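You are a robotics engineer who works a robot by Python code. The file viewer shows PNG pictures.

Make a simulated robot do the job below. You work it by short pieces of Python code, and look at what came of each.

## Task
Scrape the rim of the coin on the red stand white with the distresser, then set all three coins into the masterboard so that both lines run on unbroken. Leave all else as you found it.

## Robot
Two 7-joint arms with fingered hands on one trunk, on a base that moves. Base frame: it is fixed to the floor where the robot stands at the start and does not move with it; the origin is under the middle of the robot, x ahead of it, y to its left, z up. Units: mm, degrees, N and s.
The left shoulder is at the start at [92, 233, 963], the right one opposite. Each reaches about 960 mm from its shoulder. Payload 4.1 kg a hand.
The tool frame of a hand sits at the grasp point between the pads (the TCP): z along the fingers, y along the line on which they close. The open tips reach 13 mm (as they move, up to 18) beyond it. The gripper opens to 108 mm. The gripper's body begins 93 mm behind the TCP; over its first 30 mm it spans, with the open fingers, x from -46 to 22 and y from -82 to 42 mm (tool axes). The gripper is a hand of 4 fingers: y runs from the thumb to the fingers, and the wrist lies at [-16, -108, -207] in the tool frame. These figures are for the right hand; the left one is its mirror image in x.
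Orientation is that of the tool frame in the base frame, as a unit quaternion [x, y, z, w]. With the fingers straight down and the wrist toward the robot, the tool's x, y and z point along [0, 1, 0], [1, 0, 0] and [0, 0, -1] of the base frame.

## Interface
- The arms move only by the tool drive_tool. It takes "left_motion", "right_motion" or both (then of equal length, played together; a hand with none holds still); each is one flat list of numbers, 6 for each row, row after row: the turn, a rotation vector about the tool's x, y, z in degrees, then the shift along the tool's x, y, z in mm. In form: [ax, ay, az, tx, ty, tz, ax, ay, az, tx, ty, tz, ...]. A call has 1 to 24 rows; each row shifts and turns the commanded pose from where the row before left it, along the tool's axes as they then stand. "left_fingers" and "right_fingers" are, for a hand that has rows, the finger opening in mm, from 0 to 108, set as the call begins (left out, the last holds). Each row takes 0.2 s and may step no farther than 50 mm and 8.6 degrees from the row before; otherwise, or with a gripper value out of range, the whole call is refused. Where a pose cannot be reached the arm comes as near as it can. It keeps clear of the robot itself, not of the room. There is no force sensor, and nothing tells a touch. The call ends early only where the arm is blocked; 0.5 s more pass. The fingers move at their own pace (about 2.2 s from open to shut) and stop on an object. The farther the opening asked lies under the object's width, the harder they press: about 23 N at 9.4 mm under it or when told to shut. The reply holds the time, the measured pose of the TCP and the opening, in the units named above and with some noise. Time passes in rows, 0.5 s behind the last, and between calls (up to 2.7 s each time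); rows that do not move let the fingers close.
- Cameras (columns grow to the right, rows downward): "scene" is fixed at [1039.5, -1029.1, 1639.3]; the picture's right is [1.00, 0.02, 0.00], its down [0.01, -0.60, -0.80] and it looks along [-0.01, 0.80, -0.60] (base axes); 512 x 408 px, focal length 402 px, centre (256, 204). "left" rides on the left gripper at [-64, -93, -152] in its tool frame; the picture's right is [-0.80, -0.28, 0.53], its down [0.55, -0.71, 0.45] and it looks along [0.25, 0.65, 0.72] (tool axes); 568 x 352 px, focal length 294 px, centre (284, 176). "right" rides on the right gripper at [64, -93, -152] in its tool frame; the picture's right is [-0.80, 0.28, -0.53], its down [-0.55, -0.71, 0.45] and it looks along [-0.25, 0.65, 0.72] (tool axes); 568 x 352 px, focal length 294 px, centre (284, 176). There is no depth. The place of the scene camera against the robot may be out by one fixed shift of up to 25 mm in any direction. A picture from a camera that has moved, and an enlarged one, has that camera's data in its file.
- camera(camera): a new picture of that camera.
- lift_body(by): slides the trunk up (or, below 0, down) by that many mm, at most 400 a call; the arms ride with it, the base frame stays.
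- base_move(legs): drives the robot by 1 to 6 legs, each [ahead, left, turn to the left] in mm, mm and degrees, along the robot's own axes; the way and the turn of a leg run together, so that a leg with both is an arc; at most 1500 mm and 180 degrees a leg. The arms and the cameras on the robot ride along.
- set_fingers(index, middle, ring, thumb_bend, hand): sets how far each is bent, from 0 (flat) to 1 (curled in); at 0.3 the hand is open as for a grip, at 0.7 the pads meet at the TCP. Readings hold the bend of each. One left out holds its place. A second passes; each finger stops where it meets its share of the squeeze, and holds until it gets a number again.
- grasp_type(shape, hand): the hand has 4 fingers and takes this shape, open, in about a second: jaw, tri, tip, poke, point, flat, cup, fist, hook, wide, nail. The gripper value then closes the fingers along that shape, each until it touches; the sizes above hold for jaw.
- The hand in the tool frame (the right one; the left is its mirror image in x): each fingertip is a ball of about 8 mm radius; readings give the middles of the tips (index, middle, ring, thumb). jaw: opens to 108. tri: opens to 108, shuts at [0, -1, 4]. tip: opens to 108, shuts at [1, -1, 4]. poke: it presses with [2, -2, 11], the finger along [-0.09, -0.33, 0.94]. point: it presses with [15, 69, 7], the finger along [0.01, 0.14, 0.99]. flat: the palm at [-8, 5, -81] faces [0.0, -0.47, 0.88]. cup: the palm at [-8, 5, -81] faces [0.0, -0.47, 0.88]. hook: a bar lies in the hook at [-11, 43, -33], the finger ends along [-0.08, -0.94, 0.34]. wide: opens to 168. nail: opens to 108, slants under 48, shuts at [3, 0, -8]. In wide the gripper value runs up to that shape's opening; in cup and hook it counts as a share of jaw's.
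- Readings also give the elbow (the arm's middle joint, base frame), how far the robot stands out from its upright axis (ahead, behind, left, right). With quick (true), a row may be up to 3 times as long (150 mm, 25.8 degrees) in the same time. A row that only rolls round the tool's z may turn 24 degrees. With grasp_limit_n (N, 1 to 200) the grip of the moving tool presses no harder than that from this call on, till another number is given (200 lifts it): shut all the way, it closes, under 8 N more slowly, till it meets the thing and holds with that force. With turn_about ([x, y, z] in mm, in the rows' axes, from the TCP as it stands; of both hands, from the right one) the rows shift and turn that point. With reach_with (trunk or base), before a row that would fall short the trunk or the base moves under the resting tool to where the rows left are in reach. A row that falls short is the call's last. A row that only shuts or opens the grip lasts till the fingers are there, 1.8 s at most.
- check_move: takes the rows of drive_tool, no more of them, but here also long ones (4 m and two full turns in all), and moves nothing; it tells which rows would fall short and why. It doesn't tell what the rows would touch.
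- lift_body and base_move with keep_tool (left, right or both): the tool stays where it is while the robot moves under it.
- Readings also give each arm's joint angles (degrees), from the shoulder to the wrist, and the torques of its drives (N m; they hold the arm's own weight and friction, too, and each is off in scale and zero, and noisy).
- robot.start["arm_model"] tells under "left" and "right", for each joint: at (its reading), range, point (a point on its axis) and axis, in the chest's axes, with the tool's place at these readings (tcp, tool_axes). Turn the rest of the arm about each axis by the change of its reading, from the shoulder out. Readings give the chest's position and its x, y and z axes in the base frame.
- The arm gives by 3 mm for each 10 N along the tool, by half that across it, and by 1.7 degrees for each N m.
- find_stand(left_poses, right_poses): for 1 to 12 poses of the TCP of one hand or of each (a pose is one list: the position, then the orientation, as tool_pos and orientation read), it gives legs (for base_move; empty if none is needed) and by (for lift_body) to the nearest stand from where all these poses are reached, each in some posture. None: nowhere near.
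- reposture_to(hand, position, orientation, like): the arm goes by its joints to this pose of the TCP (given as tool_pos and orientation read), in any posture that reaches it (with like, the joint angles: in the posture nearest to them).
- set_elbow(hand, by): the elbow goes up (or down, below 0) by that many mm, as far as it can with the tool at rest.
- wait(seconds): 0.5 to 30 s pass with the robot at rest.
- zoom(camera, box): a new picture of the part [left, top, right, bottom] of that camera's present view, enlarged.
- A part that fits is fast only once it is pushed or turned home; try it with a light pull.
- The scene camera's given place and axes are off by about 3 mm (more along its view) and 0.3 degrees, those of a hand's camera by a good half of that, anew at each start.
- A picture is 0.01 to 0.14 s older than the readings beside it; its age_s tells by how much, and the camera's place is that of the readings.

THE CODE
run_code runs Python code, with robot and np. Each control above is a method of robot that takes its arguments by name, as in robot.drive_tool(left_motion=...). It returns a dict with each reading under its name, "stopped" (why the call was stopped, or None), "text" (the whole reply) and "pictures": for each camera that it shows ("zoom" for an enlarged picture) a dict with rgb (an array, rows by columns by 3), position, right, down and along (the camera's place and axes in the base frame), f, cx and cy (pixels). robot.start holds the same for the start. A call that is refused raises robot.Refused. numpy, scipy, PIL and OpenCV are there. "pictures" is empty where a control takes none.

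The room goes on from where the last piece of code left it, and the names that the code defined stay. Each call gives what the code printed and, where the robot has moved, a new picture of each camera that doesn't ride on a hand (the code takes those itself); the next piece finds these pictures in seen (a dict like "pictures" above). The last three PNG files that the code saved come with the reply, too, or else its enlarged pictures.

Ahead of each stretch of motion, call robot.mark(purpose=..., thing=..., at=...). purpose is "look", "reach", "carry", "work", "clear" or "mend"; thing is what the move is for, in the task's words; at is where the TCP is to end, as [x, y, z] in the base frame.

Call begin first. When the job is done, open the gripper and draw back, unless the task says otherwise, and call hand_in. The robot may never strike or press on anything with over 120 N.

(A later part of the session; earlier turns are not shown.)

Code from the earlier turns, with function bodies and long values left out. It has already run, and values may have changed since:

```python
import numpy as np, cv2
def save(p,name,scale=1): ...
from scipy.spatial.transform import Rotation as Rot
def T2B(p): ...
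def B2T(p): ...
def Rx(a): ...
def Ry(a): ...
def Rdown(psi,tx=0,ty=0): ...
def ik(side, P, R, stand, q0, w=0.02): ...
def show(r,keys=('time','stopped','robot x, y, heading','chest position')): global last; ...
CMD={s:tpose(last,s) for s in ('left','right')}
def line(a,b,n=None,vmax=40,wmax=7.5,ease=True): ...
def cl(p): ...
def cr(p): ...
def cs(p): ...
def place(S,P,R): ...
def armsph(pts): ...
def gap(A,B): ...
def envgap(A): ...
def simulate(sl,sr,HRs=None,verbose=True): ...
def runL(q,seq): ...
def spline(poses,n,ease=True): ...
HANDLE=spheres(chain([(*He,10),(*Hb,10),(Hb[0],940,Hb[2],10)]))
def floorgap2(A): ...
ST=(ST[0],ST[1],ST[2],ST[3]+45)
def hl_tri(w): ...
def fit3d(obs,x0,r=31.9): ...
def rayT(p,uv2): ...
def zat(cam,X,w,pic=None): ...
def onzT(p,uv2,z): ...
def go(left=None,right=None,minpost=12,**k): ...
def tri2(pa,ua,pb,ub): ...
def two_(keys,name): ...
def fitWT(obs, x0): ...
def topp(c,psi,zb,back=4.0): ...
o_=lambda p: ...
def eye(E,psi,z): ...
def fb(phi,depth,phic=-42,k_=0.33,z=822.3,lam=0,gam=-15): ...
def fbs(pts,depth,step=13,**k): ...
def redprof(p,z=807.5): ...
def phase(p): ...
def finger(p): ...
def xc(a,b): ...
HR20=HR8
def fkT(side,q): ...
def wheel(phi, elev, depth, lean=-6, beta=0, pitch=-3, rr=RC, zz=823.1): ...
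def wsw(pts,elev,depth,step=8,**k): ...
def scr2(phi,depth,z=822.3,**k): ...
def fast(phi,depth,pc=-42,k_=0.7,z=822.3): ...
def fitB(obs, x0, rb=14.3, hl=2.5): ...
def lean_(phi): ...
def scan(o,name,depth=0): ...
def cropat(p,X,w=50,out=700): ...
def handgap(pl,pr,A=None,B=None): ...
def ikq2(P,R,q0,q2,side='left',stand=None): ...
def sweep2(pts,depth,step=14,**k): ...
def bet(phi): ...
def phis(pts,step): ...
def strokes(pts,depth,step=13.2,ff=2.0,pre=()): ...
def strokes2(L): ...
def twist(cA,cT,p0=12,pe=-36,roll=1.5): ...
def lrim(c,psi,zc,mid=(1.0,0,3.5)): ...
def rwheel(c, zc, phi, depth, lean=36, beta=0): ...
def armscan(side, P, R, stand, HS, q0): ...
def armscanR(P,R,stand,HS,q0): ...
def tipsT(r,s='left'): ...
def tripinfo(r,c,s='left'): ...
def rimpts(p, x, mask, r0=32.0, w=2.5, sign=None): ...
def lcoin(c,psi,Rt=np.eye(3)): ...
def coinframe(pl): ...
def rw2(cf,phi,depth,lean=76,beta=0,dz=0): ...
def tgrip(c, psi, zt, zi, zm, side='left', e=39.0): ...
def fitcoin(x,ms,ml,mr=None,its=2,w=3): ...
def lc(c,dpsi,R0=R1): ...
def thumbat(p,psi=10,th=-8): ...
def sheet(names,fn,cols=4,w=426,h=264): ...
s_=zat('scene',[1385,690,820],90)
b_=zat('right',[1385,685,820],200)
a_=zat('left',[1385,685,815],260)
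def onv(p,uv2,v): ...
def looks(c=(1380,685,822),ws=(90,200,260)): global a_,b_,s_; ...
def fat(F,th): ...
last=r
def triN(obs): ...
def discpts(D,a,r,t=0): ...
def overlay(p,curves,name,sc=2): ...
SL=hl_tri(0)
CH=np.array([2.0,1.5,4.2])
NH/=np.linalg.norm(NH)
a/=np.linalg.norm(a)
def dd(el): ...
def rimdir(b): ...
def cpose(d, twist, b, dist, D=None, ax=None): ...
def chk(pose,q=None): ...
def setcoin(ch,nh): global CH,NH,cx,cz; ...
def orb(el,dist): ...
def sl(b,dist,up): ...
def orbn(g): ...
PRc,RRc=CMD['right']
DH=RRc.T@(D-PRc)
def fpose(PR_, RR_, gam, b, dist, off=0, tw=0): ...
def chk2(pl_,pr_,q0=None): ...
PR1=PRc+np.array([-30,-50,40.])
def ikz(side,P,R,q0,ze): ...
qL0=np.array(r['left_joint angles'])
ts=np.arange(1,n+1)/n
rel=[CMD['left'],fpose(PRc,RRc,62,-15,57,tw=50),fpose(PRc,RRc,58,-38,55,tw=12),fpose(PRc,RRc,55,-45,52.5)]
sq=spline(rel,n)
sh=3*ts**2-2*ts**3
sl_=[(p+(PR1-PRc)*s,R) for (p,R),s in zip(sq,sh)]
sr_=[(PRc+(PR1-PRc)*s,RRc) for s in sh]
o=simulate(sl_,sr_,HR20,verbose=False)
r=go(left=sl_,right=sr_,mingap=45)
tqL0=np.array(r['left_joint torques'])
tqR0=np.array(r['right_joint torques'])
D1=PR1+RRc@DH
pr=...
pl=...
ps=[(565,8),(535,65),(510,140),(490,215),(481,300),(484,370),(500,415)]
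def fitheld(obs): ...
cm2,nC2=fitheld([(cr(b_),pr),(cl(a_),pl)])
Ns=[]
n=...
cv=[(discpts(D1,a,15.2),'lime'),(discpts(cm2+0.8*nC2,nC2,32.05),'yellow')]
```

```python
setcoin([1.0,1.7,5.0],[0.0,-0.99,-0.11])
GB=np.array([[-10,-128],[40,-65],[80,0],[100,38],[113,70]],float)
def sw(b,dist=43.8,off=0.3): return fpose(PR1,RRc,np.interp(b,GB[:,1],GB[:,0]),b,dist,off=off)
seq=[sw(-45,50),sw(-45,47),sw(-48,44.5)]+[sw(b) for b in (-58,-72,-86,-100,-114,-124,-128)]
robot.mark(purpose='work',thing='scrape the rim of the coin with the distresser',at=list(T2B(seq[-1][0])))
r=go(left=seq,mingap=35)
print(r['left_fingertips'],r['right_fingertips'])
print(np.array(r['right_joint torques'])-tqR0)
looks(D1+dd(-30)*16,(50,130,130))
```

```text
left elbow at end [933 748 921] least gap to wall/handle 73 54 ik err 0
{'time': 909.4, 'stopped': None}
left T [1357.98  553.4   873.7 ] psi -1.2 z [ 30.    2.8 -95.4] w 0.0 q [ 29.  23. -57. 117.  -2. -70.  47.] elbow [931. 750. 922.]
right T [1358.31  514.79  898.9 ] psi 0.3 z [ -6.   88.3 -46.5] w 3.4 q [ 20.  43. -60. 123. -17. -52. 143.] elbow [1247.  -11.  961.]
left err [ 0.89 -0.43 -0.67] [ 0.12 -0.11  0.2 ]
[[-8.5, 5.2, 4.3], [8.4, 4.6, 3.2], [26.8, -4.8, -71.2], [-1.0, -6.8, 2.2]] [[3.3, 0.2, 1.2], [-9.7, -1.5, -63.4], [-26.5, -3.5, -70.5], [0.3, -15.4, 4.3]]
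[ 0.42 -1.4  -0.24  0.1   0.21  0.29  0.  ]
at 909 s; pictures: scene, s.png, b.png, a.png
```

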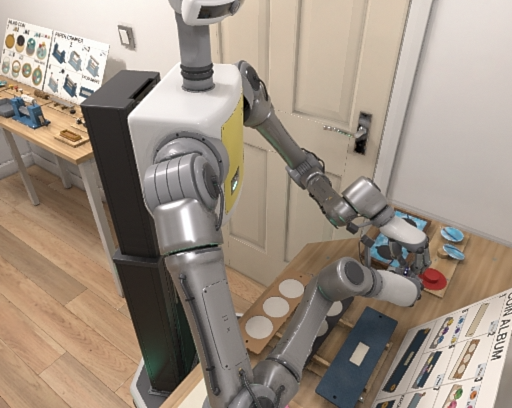

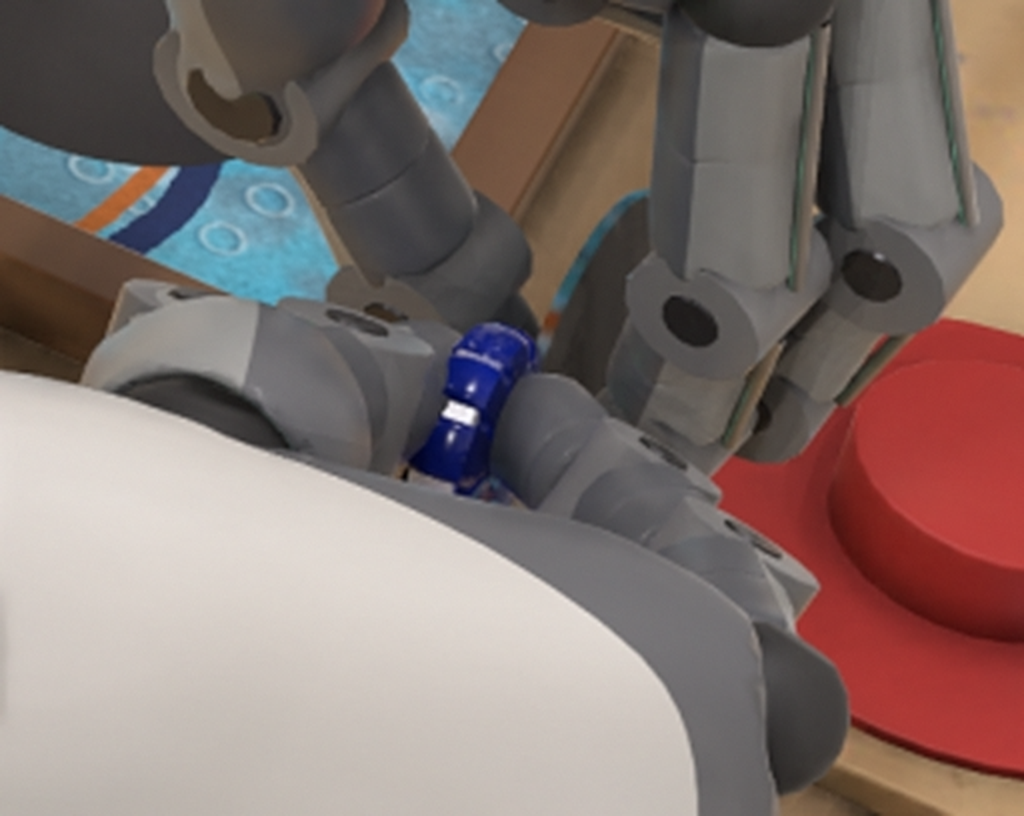

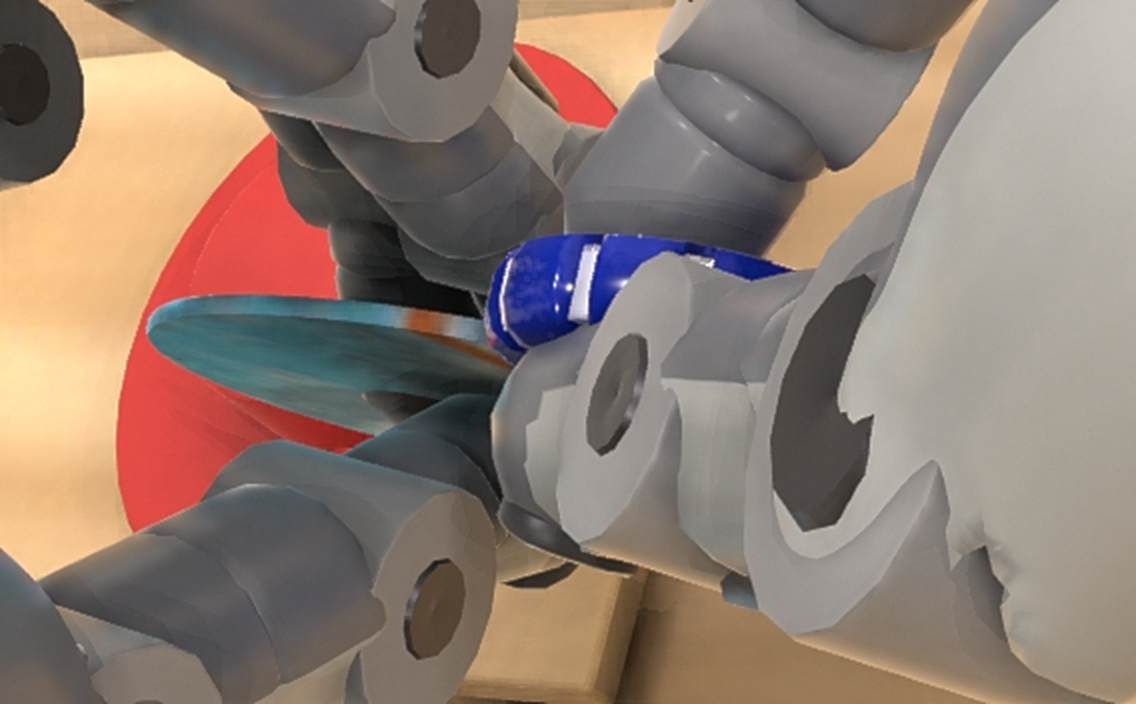

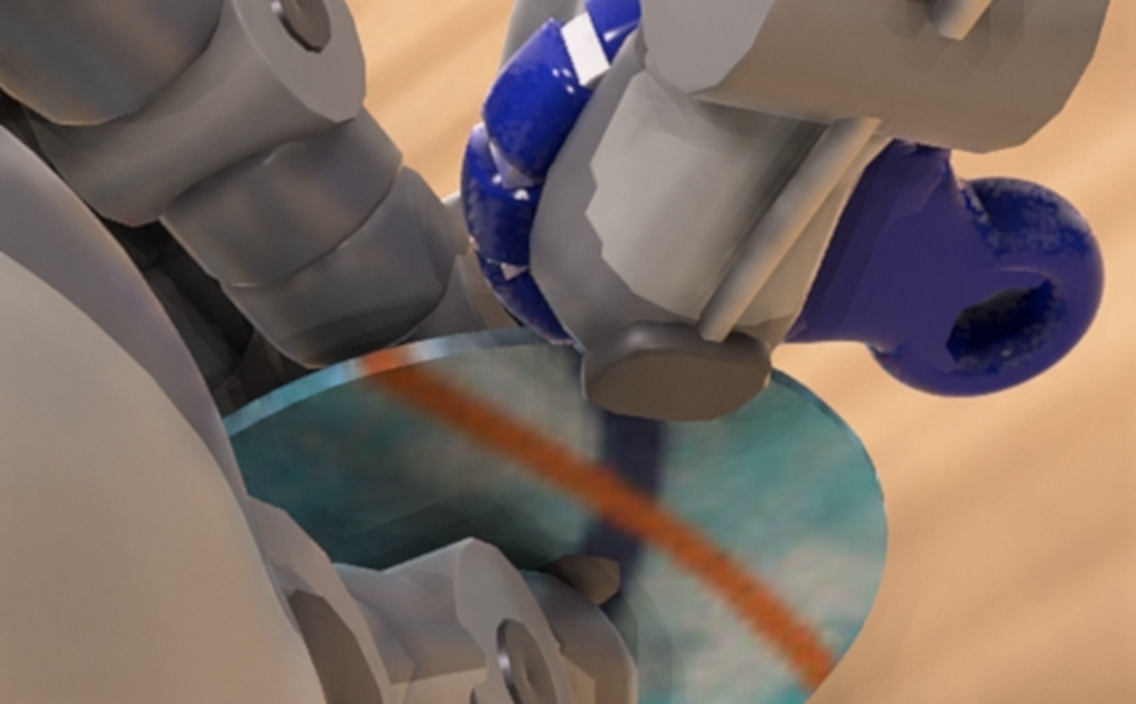

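```python
up=[-120,-106,-90,-74,-58,-42,-26,-10,6,20,34,47,58,66,70]
seq=[sw(b,43.3) for b in up]
r=go(left=seq,mingap=35)
print(r['left_fingertips'],r['right_fingertips'])
print(np.array(r['right_joint torques'])-tqR0)
looks(D1+dd(85)*16,(50,130,130))
```

```text
left elbow at end [876 788 930] least gap to wall/handle 60 51 ik err 0
{'time': 912.9, 'stopped': None}
left T [1345.07  528.75  940.2 ] psi 5.1 z [ 14.4 -95.6 -25.6] w 0.0 q [ 25.  34. -39. 110.  93. -27.  23.] elbow [879. 805. 946.]
right T [1358.9   516.05  898.6 ] psi 0.2 z [ -5.9  88.3 -46.6] w 3.3 q [ 20.  43. -60. 123. -17. -52. 143.] elbow [1248.   -7.  959.]
left err [1.23 2.11 0.35] [-0.31  0.1   0.03]
[[-8.7, 4.6, 4.2], [10.0, 4.7, 3.2], [26.8, -4.8, -71.2], [-2.5, -5.9, 2.2]] [[3.3, 0.2, 1.2], [-9.7, -1.5, -63.4], [-26.5, -3.5, -70.5], [0.3, -15.4, 4.3]]
[ 1.67 -1.66  1.65  2.19 -0.73  0.84  0.29]
at 913 s; pictures: scene, s.png, b.png, a.png
```

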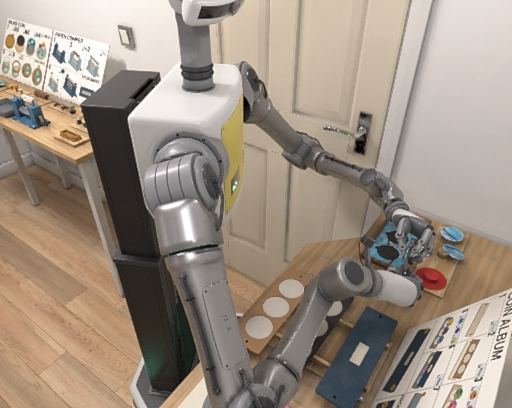

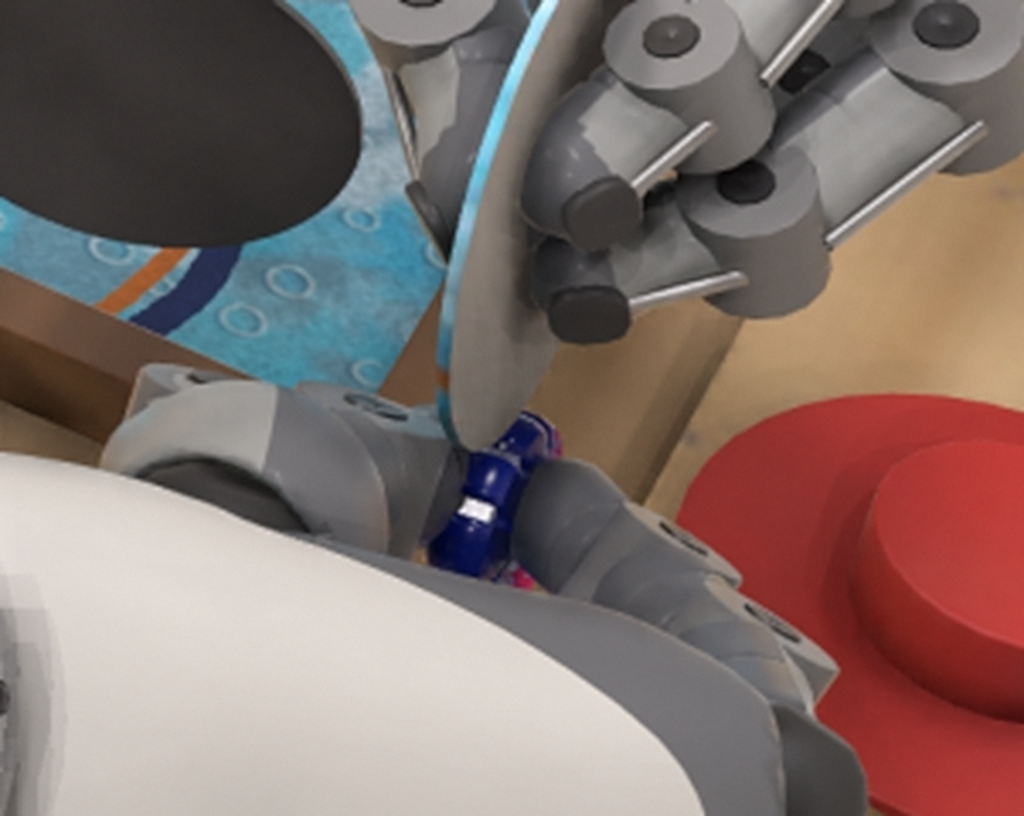

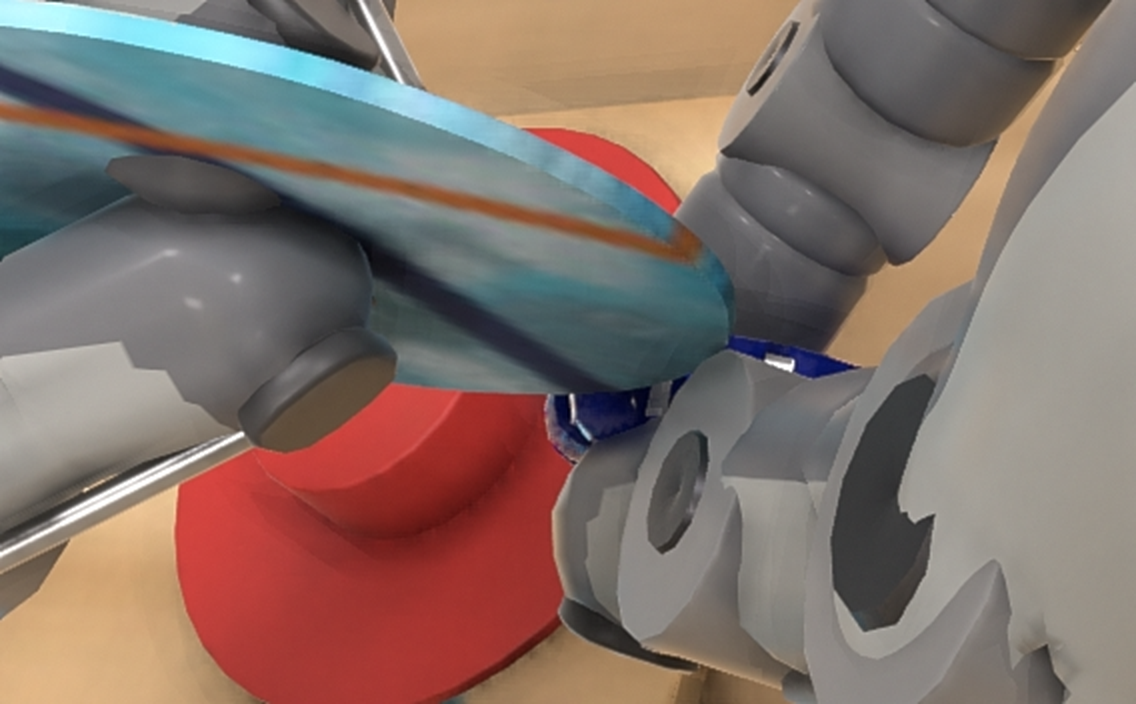

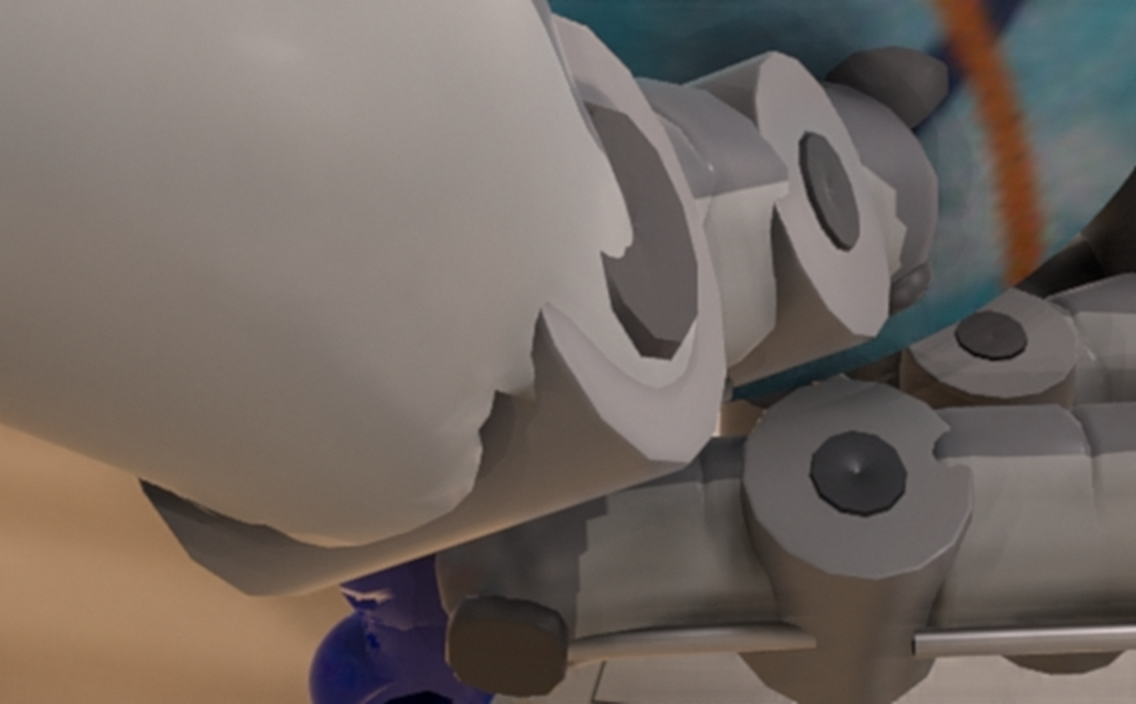

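```python
r=robot.set_elbow(hand='left',by=-35); show(r,('time','stopped'))
dn=[62,50,37,23,8,-8,-24,-40,-56,-72,-88,-104,-118,-128]
r=go(left=[sw(b,43.3) for b in dn]+[sw(b,43.3) for b in up[:7]],mingap=40)
print(r['left_fingertips'],r['right_fingertips'])
print(np.array(r['right_joint torques'])-tqR0)
looks(D1+dd(35)*16,(50,130,130))
```

```text
{'time': 913.8, 'stopped': None}
left T [1345.33  528.56  940.5 ] psi 5.0 z [ 14.1 -95.6 -25.7] w 0.0 q [ 21.  28. -31. 110.  88. -36.  23.] elbow [873. 770. 916.]
right T [1359.01  516.25  898.7 ] psi 0.1 z [ -5.8  88.3 -46.6] w 3.4 q [ 20.  43. -60. 122. -17. -52. 143.] elbow [1248.   -7.  959.]
left elbow at end [900 761 918] least gap to wall/handle 87 84 ik err 0
{'time': 918.5, 'stopped': None}
left T [1347.71  554.23  925.4 ] psi 1.9 z [ 26.9 -44.2 -85.6] w 0.6 q [ 24.  26. -40. 123.  27. -60.  44.] elbow [894. 768. 921.]
right T [1358.42  516.57  898.2 ] psi 0.3 z [ -6.   88.4 -46.3] w 3.4 q [ 20.  43. -60. 123. -17. -52. 143.] elbow [1247.   -9.  960.]
left err [ 0.56 -1.07 -0.4 ] [0.12 0.09 0.15]
[[-10.5, 4.3, 3.7], [10.7, 4.1, 3.0], [26.8, -4.8, -71.2], [-1.3, -7.0, 2.0]] [[3.3, 0.2, 1.2], [-9.7, -1.5, -63.4], [-26.5, -3.5, -70.5], [0.5, -15.6, 4.1]]
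[ 0.26 -0.8   0.03  0.47  0.    0.19 -0.05]
at 919 s; pictures: scene, s.png, b.png, a.png
```

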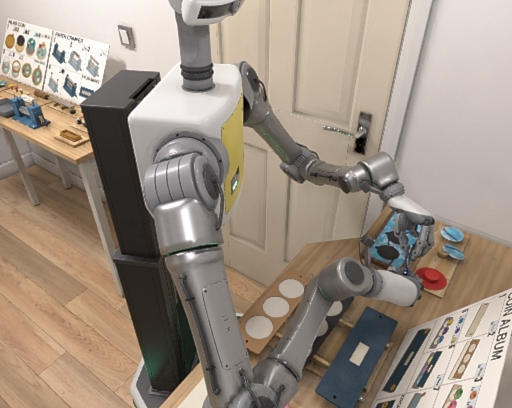

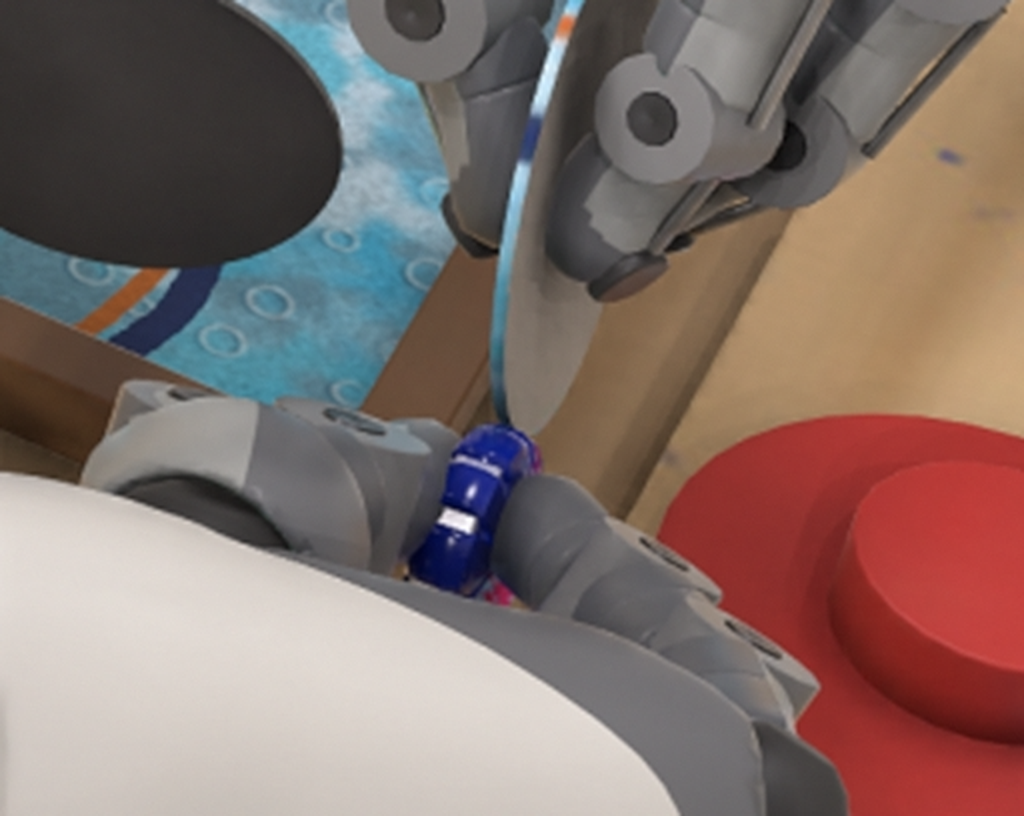

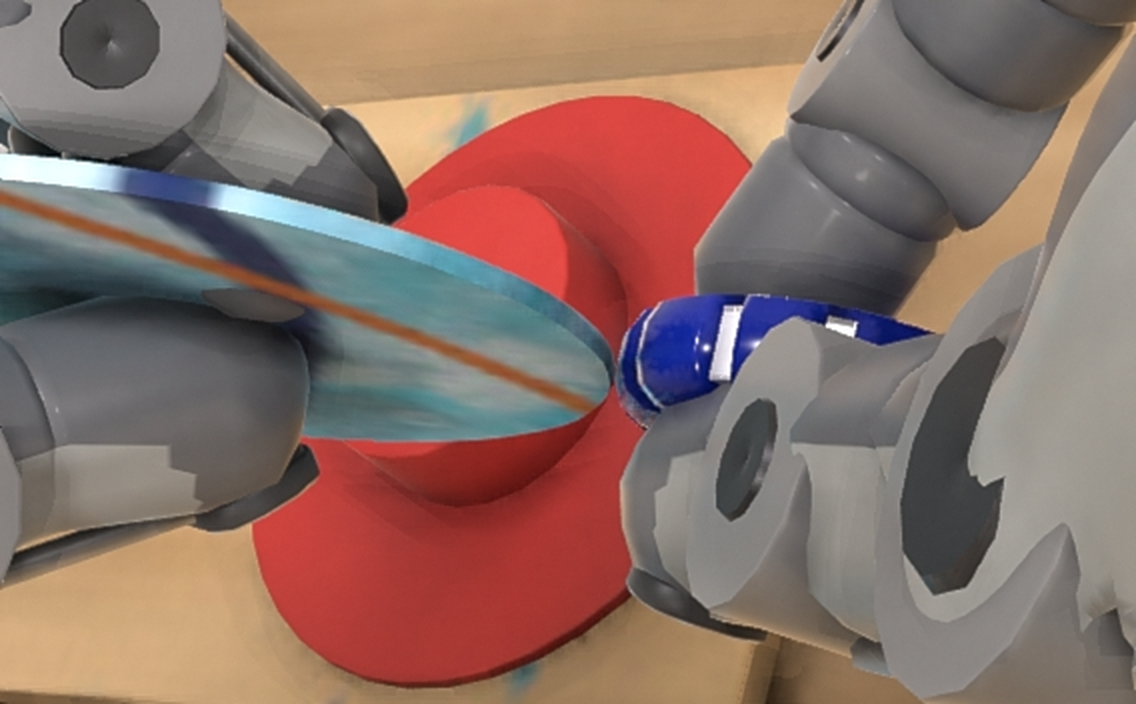

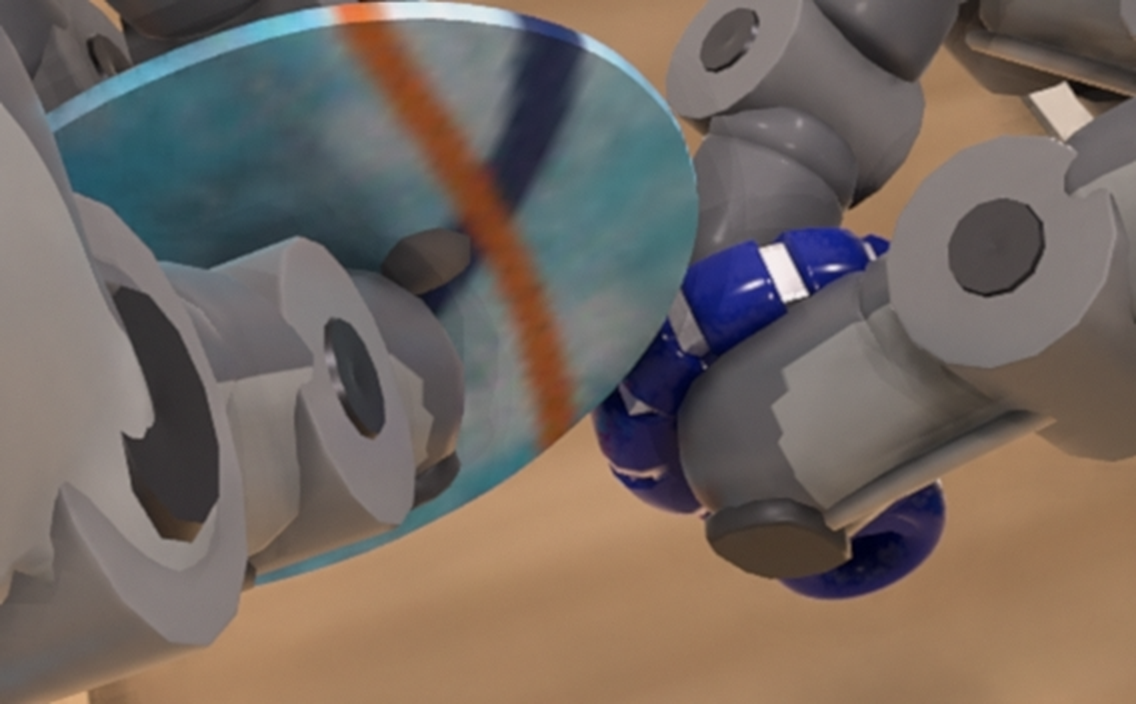

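```python
pr=[(10,182),(120,193),(230,212),(330,237),(430,268),(520,305),(590,355),(610,385),(590,412),(520,435),(420,443),(320,438)]
pl=[(70,128),(150,80),(250,40),(350,22),(450,18),(540,34),(620,75),(680,145),(697,220),(680,300),(630,375),(560,440),(470,505),(380,548),(290,578)]
ps=[(560,20),(535,100),(513,180),(498,270),(490,350),(495,405)]
cmid,nC=fitheld([(cs(s_),ps),(cr(b_),pr),(cl(a_),pl)])
print(np.linalg.norm(cmid-D1))
for n,ob in [('N1',[(cl(a_),(785,272)),(cr(b_),(725,343)),(cs(s_),(477,467))]),('N2',[(cl(a_),(688,325)),(cr(b_),(640,355))]),('N3',[(cl(a_),(635,400)),(cr(b_),(622,375))])]:
    X,e=triN(ob); print(n,X.round(1),e,'axial from model plane',((X-D1)@a).round(1),'radial',np.linalg.norm(X-D1).round(1))
def inhand_ends(p,pts,cm,n):
    Pc,Rc_=CMD['left']; o=B2T(p['position']); out=[]
    for uv in pts:
        d=rayT(p,uv); X=o+d*((cm+0.8*n-o)@n)/(d@n); h=Rc_.T@(X-cm); out.append(round(float(np.degrees(np.arctan2(h[0],h[2]))),1))
    return out
print('orange, blue, orange2',inhand_ends(cl(a_),[(362,22),(552,38),(560,432)],cmid,nC))
```

```text
centre [1345.98  554.86  922.19] normal [-0.98 -0.04 -0.19] tilt 100.9 res 0.71 low [1352.04  555.16  890.72] high [1339.92  554.56  953.67]
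rel to command [ 1.1  -1.37  3.02] [-0.05 -0.99 -0.08]
44.90860839072254
N1 [1350.6  515.9  909.6] [np.float64(0.5), np.float64(0.5), np.float64(0.5)] axial from model plane -0.9 radial 15.0
N2 [1350.7  524.2  907.1] [np.float64(0.6), np.float64(0.6)] axial from model plane -1.4 radial 12.9
N3 [1351.2  529.5  901.5] [np.float64(1.5), np.float64(1.5)] axial from model plane -2.1 radial 11.9
orange, blue, orange2 [-136.1, -109.3, -12.3]
at 919 s; pictures: none, as the robot has not moved
```

```python
GB=np.array([[-10,-128],[40,-65],[80,0],[100,38],[113,70],[119,88]],float)
DH=DH+RRc.T@np.array([-0.3,-1.7,0]); setcoin([1.0,1.5,3.6],[-0.02,-0.99,-0.10]); D1=PR1+RRc@DH
up2=[-26,-12,4,18,32,45,56,66,75,83,88]
dn2=[82,73,63,52,39,25,10,-6,-22]
seq=[sw(b,43.3,0) for b in up2+dn2]
o=simulate(seq,[CMD['right']],HR20,verbose=False); print(o[10].round(), floorgap2(place(SL,*seq[10])))
r=go(left=seq,mingap=35)
print(r['left_fingertips'],r['right_fingertips'])
print(np.array(r['right_joint torques'])-tqR0)
looks(D1+dd(35)*16,(50,130,130))
```

```text
[ 10. 133. 123. 208.  49.   0.   0. 726. 893. 960. -43. -51.] 49.136691973215534
left elbow at end [900 750 911] least gap to wall/handle 84 75 ik err 0
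{'time': 923.0, 'stopped': None}
left T [1348.57  552.63  926.6 ] psi 0.8 z [ 25.5 -47.  -84.5] w 0.0 q [ 26.  30. -43. 122.  30. -56.  47.] elbow [899. 787. 933.]
right T [1360.1  515.9  898.6] psi 0.2 z [ -5.9  88.4 -46.3] w 3.4 q [ 20.  43. -60. 123. -17. -52. 143.] elbow [1243.  -12.  960.]
left err [1.71 0.68 0.59] [-0.15  0.21  0.17]
[[-10.4, 6.0, 4.0], [11.4, 5.0, 3.4], [26.8, -4.8, -71.2], [-2.0, -6.7, 1.4]] [[3.3, 0.2, 1.2], [-9.7, -1.5, -63.4], [-26.5, -3.5, -70.5], [0.5, -15.6, 4.1]]
[ 0.96 -0.24  1.09  1.59 -0.34  0.42  0.12]
at 923 s; pictures: scene, s.png, b.png, a.png
```

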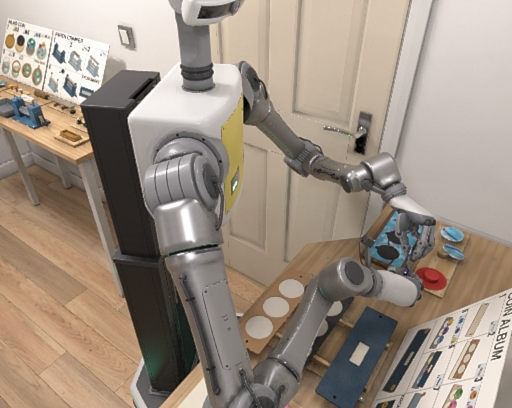

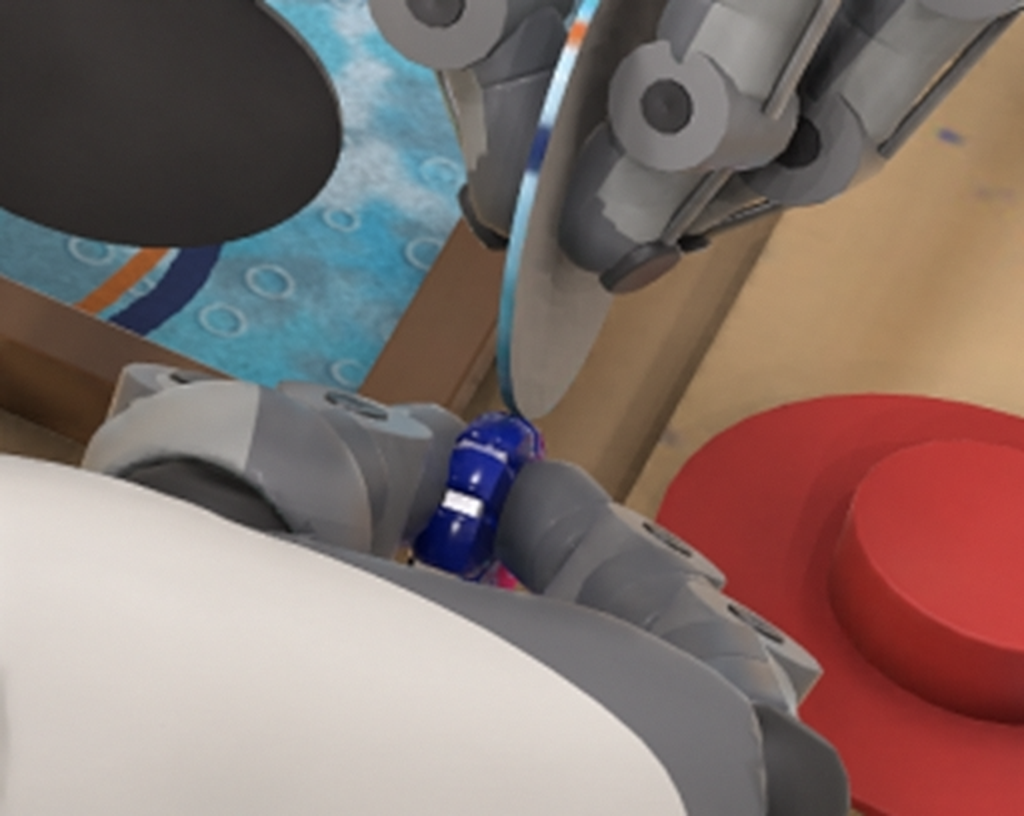

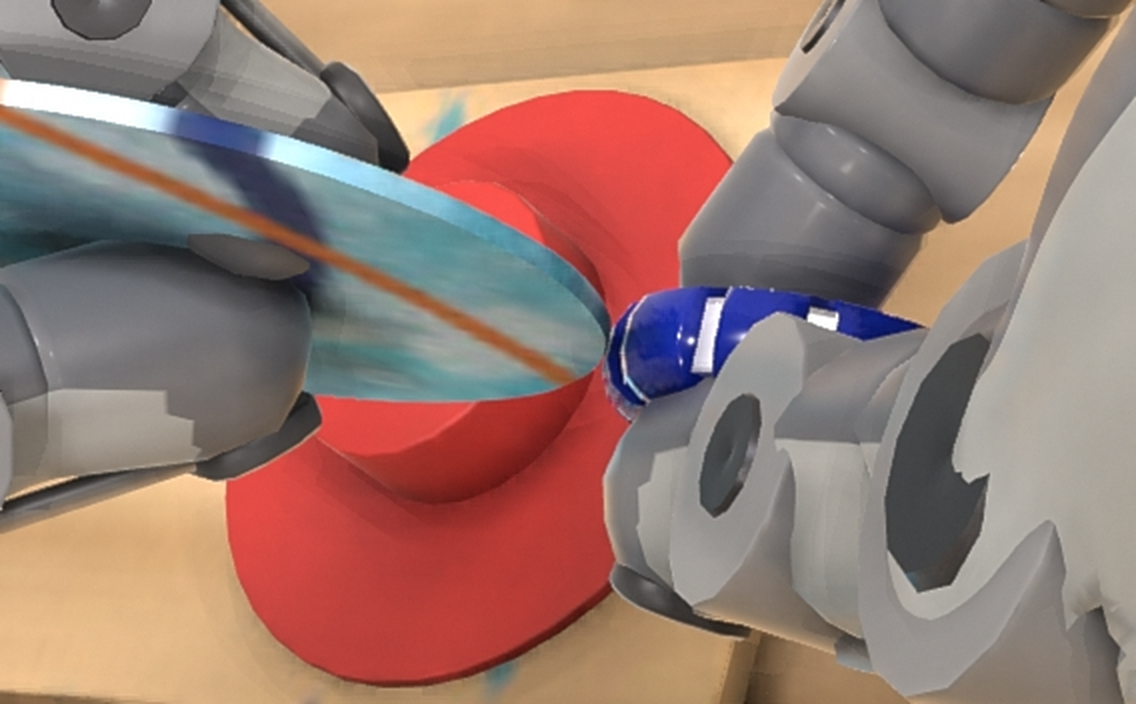

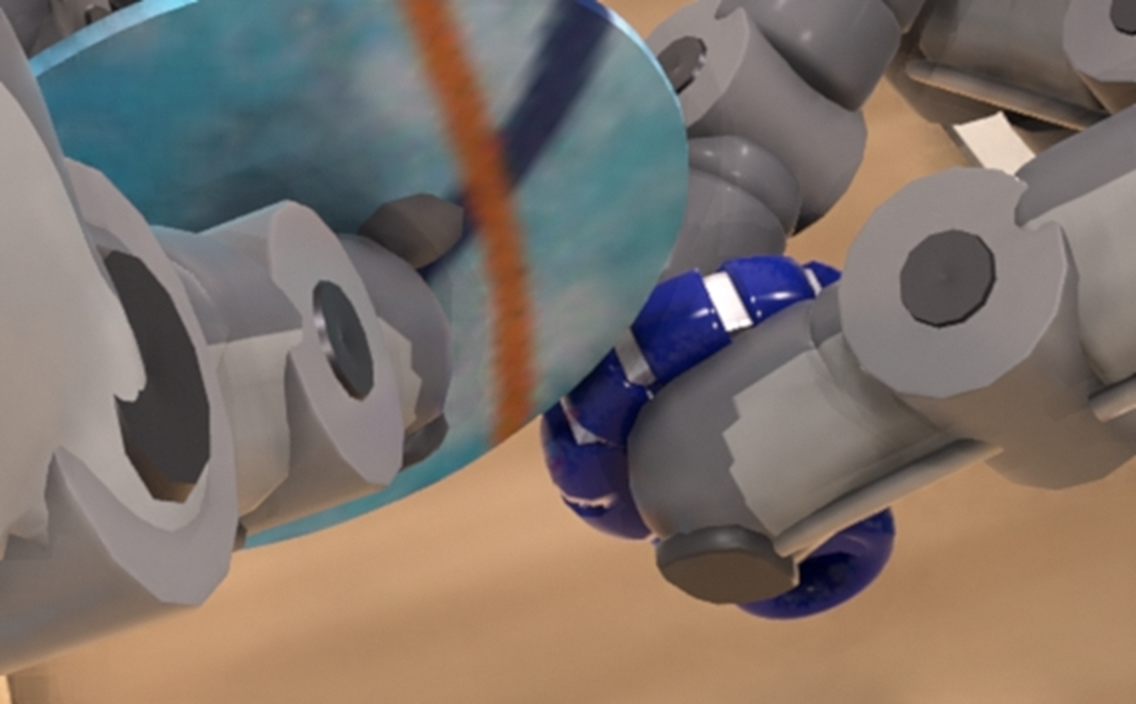

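```python
seq=[sw(b,43.3,0) for b in (-38,-54,-70,-86,-102,-116,-128,-120,-106,-90,-75,-65)]
r=go(left=seq,mingap=35,quiet=True)
print(np.array(r['right_joint torques'])-tqR0)
a1=zat('left',D1+dd(12)*30,170); save(a1,'c.png',2)
robot.mark(purpose='work',thing='roll the coin round in the grip',at=list(T2B(sw(-20)[0])))
seq=[sw(b,44,0) for b in (-65,-64,-57,-48,-39,-30,-22)]
r=go(left=seq,mingap=35,lf=0,grasp_limit_n=7)
print(r['left_fingertips'],r['right_fingertips'])
print(np.array(r['right_joint torques'])-tqR0)
b_=zat('right',D1+dd(35)*16,130); save(b_,'b.png',2)
a_=zat('left',D1+dd(35)*30,170); save(a_,'a.png',2)
```

```text
left elbow at end [920 775 934] least gap to wall/handle 76 57 ik err 0
left err [ 1.    0.89 -2.14] [0.16 0.14 0.27]
[ 0.32 -1.36  0.22  0.41  0.22  0.6   0.06]
left elbow at end [901 784 933] least gap to wall/handle 75 59 ik err 0
{'time': 927.8, 'stopped': None}
left T [1346.49  552.29  926.9 ] psi 0.5 z [ 25.9 -46.7 -84.6] w 0.1 q [ 26.  29. -42. 123.  30. -56.  46.] elbow [896. 783. 934.]
right T [1359.43  516.17  900.  ] psi 0.2 z [ -5.9  88.3 -46.5] w 3.4 q [ 20.  43. -60. 123. -17. -52. 143.] elbow [1247.  -11.  959.]
left err [-0.29 -0.19  0.45] [ 0.12 -0.11  0.02]
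[[-9.4, 4.8, 3.9], [9.6, 4.6, 3.8], [26.8, -4.8, -71.2], [-1.9, -4.5, 2.6]] [[3.3, 0.2, 1.2], [-9.7, -1.5, -63.4], [-26.5, -3.5, -70.5], [0.5, -15.6, 4.1]]
[-0.45  0.99  0.08  0.5   0.05  0.02  0.  ]
at 928 s; pictures: scene, c.png, b.png, a.png
```

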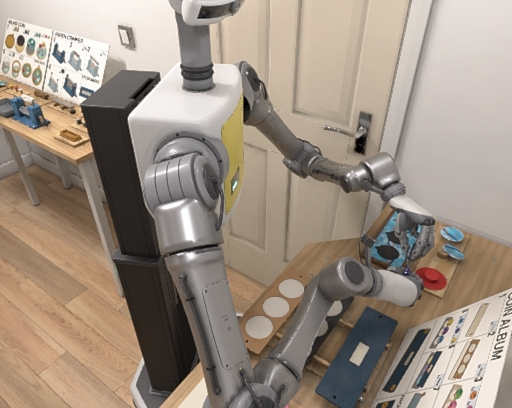

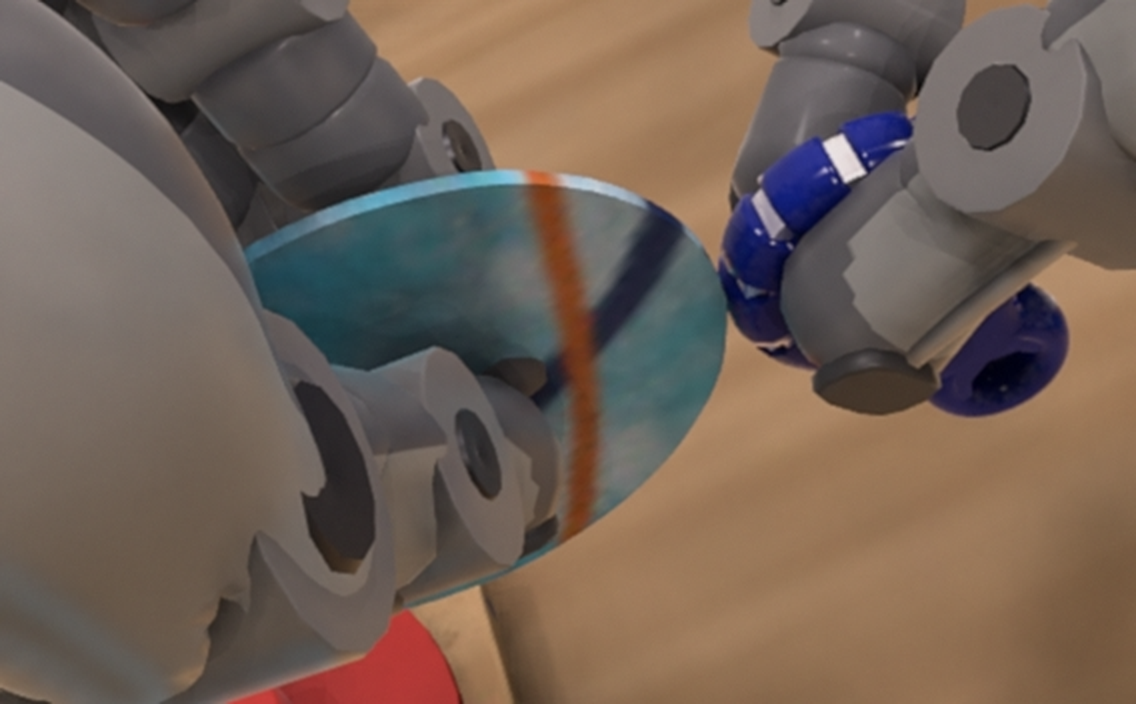

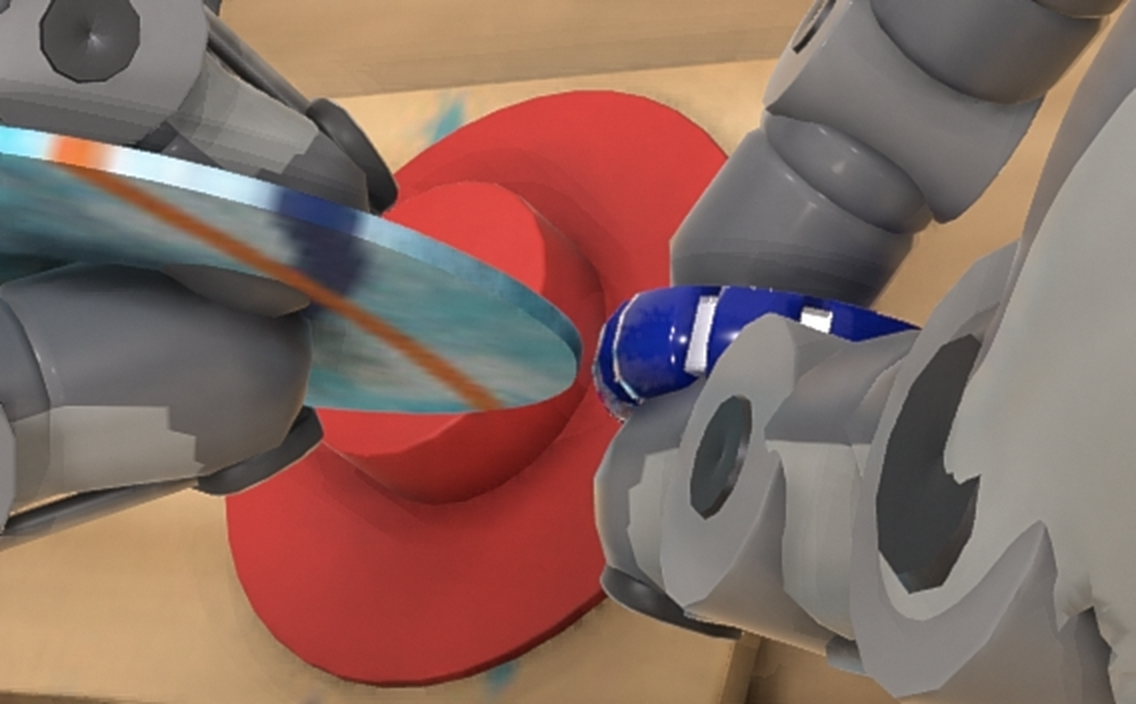

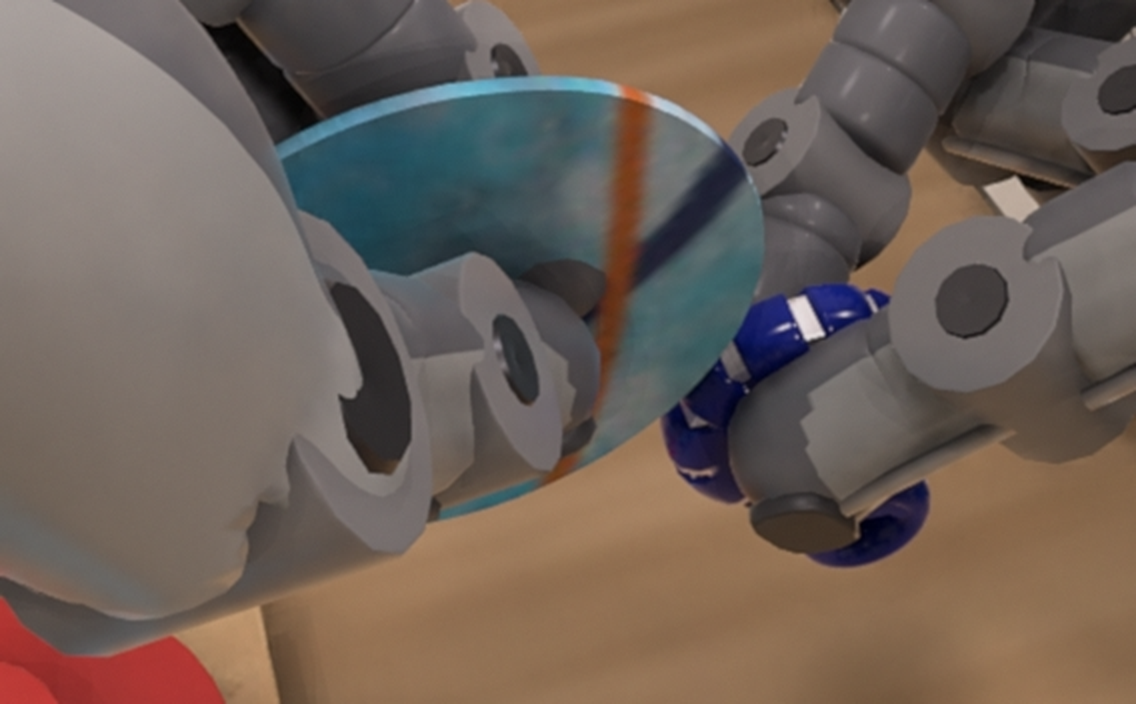

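```python
st=robot.start['pictures']['scene']
for n,uv in [('page1 a',(585,545)),('page1 b',(630,552)),('page2 a',(656,573)),('page2 b',(709,595)),('cover a',(735,614)),('cover b',(795,642))]:
    print(n,onzT(cs(st),uv,815).round())
def clear_env(A):
    u,v,z,r_=A.T
    def box(u0,u1,v0,v1,zt): return np.sqrt(np.maximum(np.maximum(u0-u,u-u1),0)**2+np.maximum(np.maximum(v0-v,v-v1),0)**2+np.maximum(z-zt,0)**2)-r_
    def cyl(cu,cv,R,zt): return np.sqrt(np.maximum(np.hypot(u-cu,v-cv)-R,0)**2+np.maximum(z-zt,0)**2)-r_
    edge=np.interp(v,[560,684],[1040,1160]); tb=np.where(u+r_<edge,200,z-800-r_)
    g=[tb,box(1210,1331,602,872,813.5),box(1357,1446,585,880,806),cyl(1401,633,19,821.5),cyl(1402,743,15,821.5),cyl(1425,757,32,835),cyl(1402,833,32,823.2),box(1040,1400,100,500,825)]
    return np.min(g)
SLo=hl_tri(6)
def stand(c,psi,rho,lean=0):
    R_=Rdown(psi)@Rx(lean)@Ry(-rho); return np.array(c,float)-R_@np.array([0,0,4.]),R_
print((Rdown(0)@Ry(-30))[:,2])
qL0=np.array(last['left_joint angles'])
for (u,v,z0) in [(1345,555,800),(1300,555,800),(1344,640,800),(1385,600,806),(1420,560,800),(1272,700,811.5)]:
    for psi in (-15,0,20,40):
        q=qL0.copy(); row=[]
        for rho in (10,30,50,60,70,50,20,-10,-30,-50,-60,-70):
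            ps_=stand([u,v,z0+32.1],psi,rho); q,e,p=ik('left',*ps_,ST,q); A=np.vstack([place(SLo,*ps_),armsph(p)])
            if rho in (60,70,-60,-70) or (rho==-50): row.append((rho,int(e),int(clear_env(A)),int(min(envgap(A)[0],gap(armsph(p),HANDLE))),int(envgap(A)[1])))
        print((u,v),psi,row)
```

```text
page1 a [1088.  427.  815.]
page1 b [1144.  452.  815.]
page2 a [1190.  439.  815.]
page2 b [1262.  445.  815.]
cover a [1301.  437.  815.]
cover b [1377.  439.  815.]
[ 0.   -0.5  -0.87]
(1345, 555) -15 [(60, 0, 5, 63, 118), (70, 0, -5, 76, 119), (-50, 0, 16, 119, 74), (-60, 0, 10, 127, 68), (-70, 0, -19, 137, 61)]
(1345, 555) 0 [(60, 0, 9, 87, 120), (70, 0, 0, 97, 121), (-50, 0, 16, 144, 62), (-60, 0, 10, 156, 52), (-70, 0, -19, 171, 44)]
(1345, 555) 20 [(60, 0, 8, 132, 123), (70, 0, 0, 122, 124), (-50, 0, 16, 204, 53), (-60, 0, 10, 201, 40), (-70, 0, -19, 199, 30)]
(1345, 555) 40 [(60, 0, 6, 207, 126), (70, 0, -3, 212, 125), (-50, 0, 16, 185, 43), (-60, 0, 10, 179, 25), (-70, 5, -19, 174, 10)]
(1300, 555) -15 [(60, 0, 7, 56, 142), (70, 0, -1, 72, 141), (-50, 0, 16, 116, 107), (-60, 0, 10, 123, 103), (-70, 0, -19, 131, 98)]
(1300, 555) 0 [(60, 0, 6, 85, 143), (70, 0, -3, 97, 144), (-50, 0, 16, 140, 98), (-60, 0, 10, 150, 89), (-70, 0, -19, 172, 80)]
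(1300, 555) 20 [(60, 0, 6, 129, 145), (70, 0, -3, 116, 147), (-50, 0, 16, 228, 85), (-60, 0, 10, 242, 73), (-70, 0, -19, 244, 62)]
(1300, 555) 40 [(60, 0, 6, 199, 149), (70, 0, -3, 203, 150), (-50, 0, 16, 230, 82), (-60, 0, 10, 224, 65), (-70, 3, -19, 218, 50)]
(1344, 640) -15 [(60, 0, 2, 3, 197), (70, 0, -10, -8, 198), (-50, 0, 10, 85, 133), (-60, 0, 9, 92, 124), (-70, 0, -19, 98, 115)]
(1344, 640) 0 [(60, 0, 7, 25, 199), (70, 0, 4, 12, 200), (-50, 0, 10, 96, 125), (-60, 0, 9, 105, 114), (-70, 0, -19, 115, 105)]
(1344, 640) 20 [(60, 0, 7, 73, 202), (70, 0, 0, 61, 204), (-50, 0, 10, 126, 104), (-60, 0, 8, 149, 87), (-70, 0, -19, 177, 71)]
(1344, 640) 40 [(60, 0, 6, 139, 202), (70, 0, -3, 129, 202), (-50, 0, 9, 186, 45), (-60, 0, 6, 180, 27), (-70, 0, -19, 170, 10)]
(1385, 600) -15 [(60, 0, 4, 43, 149), (70, 0, -3, 31, 151), (-50, 0, 15, 101, 81), (-60, 0, 14, 109, 71), (-70, 0, -13, 117, 63)]
(1385, 600) 0 [(60, 0, 2, 65, 152), (70, 0, -4, 52, 153), (-50, 0, 13, 121, 74), (-60, 0, 11, 134, 63), (-70, 0, -13, 149, 53)]
(1385, 600) 20 [(60, 0, 1, 110, 155), (70, 0, -1, 101, 157), (-50, 0, 9, 164, 64), (-60, 0, 8, 161, 45), (-70, 0, -13, 159, 27)]
(1385, 600) 40 [(60, 0, 0, 173, 154), (70, 0, 0, 169, 153), (-50, 0, 6, 145, 10), (-60, 0, 5, 139, -7), (-70, 0, 1, 130, -23)]
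(1420, 560) -15 [(60, 0, 10, 79, 106), (70, 0, -11, 71, 108), (-50, 0, 16, 133, 29), (-60, 0, 10, 143, 19), (-70, 0, -19, 155, 11)]
(1420, 560) 0 [(60, 0, 2, 93, 109), (70, 0, -5, 92, 110), (-50, 0, 16, 152, 24), (-60, 0, 10, 152, 12), (-70, 0, -19, 152, 2)]
(1420, 560) 20 [(60, 0, 0, 122, 112), (70, 0, -8, 119, 112), (-50, 0, 16, 129, 15), (-60, 0, 10, 126, -1), (-70, 0, -19, 124, -15)]
(1420, 560) 40 [(60, 0, -1, 178, 108), (70, 0, -10, 178, 108), (-50, 0, 16, 110, -22), (-60, 2, 15, 104, -34), (-70, 22, 5, 100, -48)]
(1272, 700) -15 [(60, 0, 12, -56, 279), (70, 0, 8, -68, 280), (-50, 0, 14, 73, 222), (-60, 0, 13, 78, 214), (-70, 0, 12, 81, 206)]
(1272, 700) 0 [(60, 0, 12, -34, 281), (70, 0, 8, -47, 282), (-50, 0, 14, 60, 214), (-60, 0, 13, 66, 203), (-70, 0, 5, 71, 193)]
(1272, 700) 20 [(60, 0, 12, 13, 284), (70, 0, 8, 1, 285), (-50, 0, 14, 88, 186), (-60, 0, 13, 123, 169), (-70, 0, -7, 141, 152)]
(1272, 700) 40 [(60, 0, 12, 65, 286), (70, 0, 8, 69, 286), (-50, 0, 14, 197, 132), (-60, 0, 13, 198, 113), (-70, 0, -7, 199, 86)]
at 928 s; pictures: none, as the robot has not moved
```

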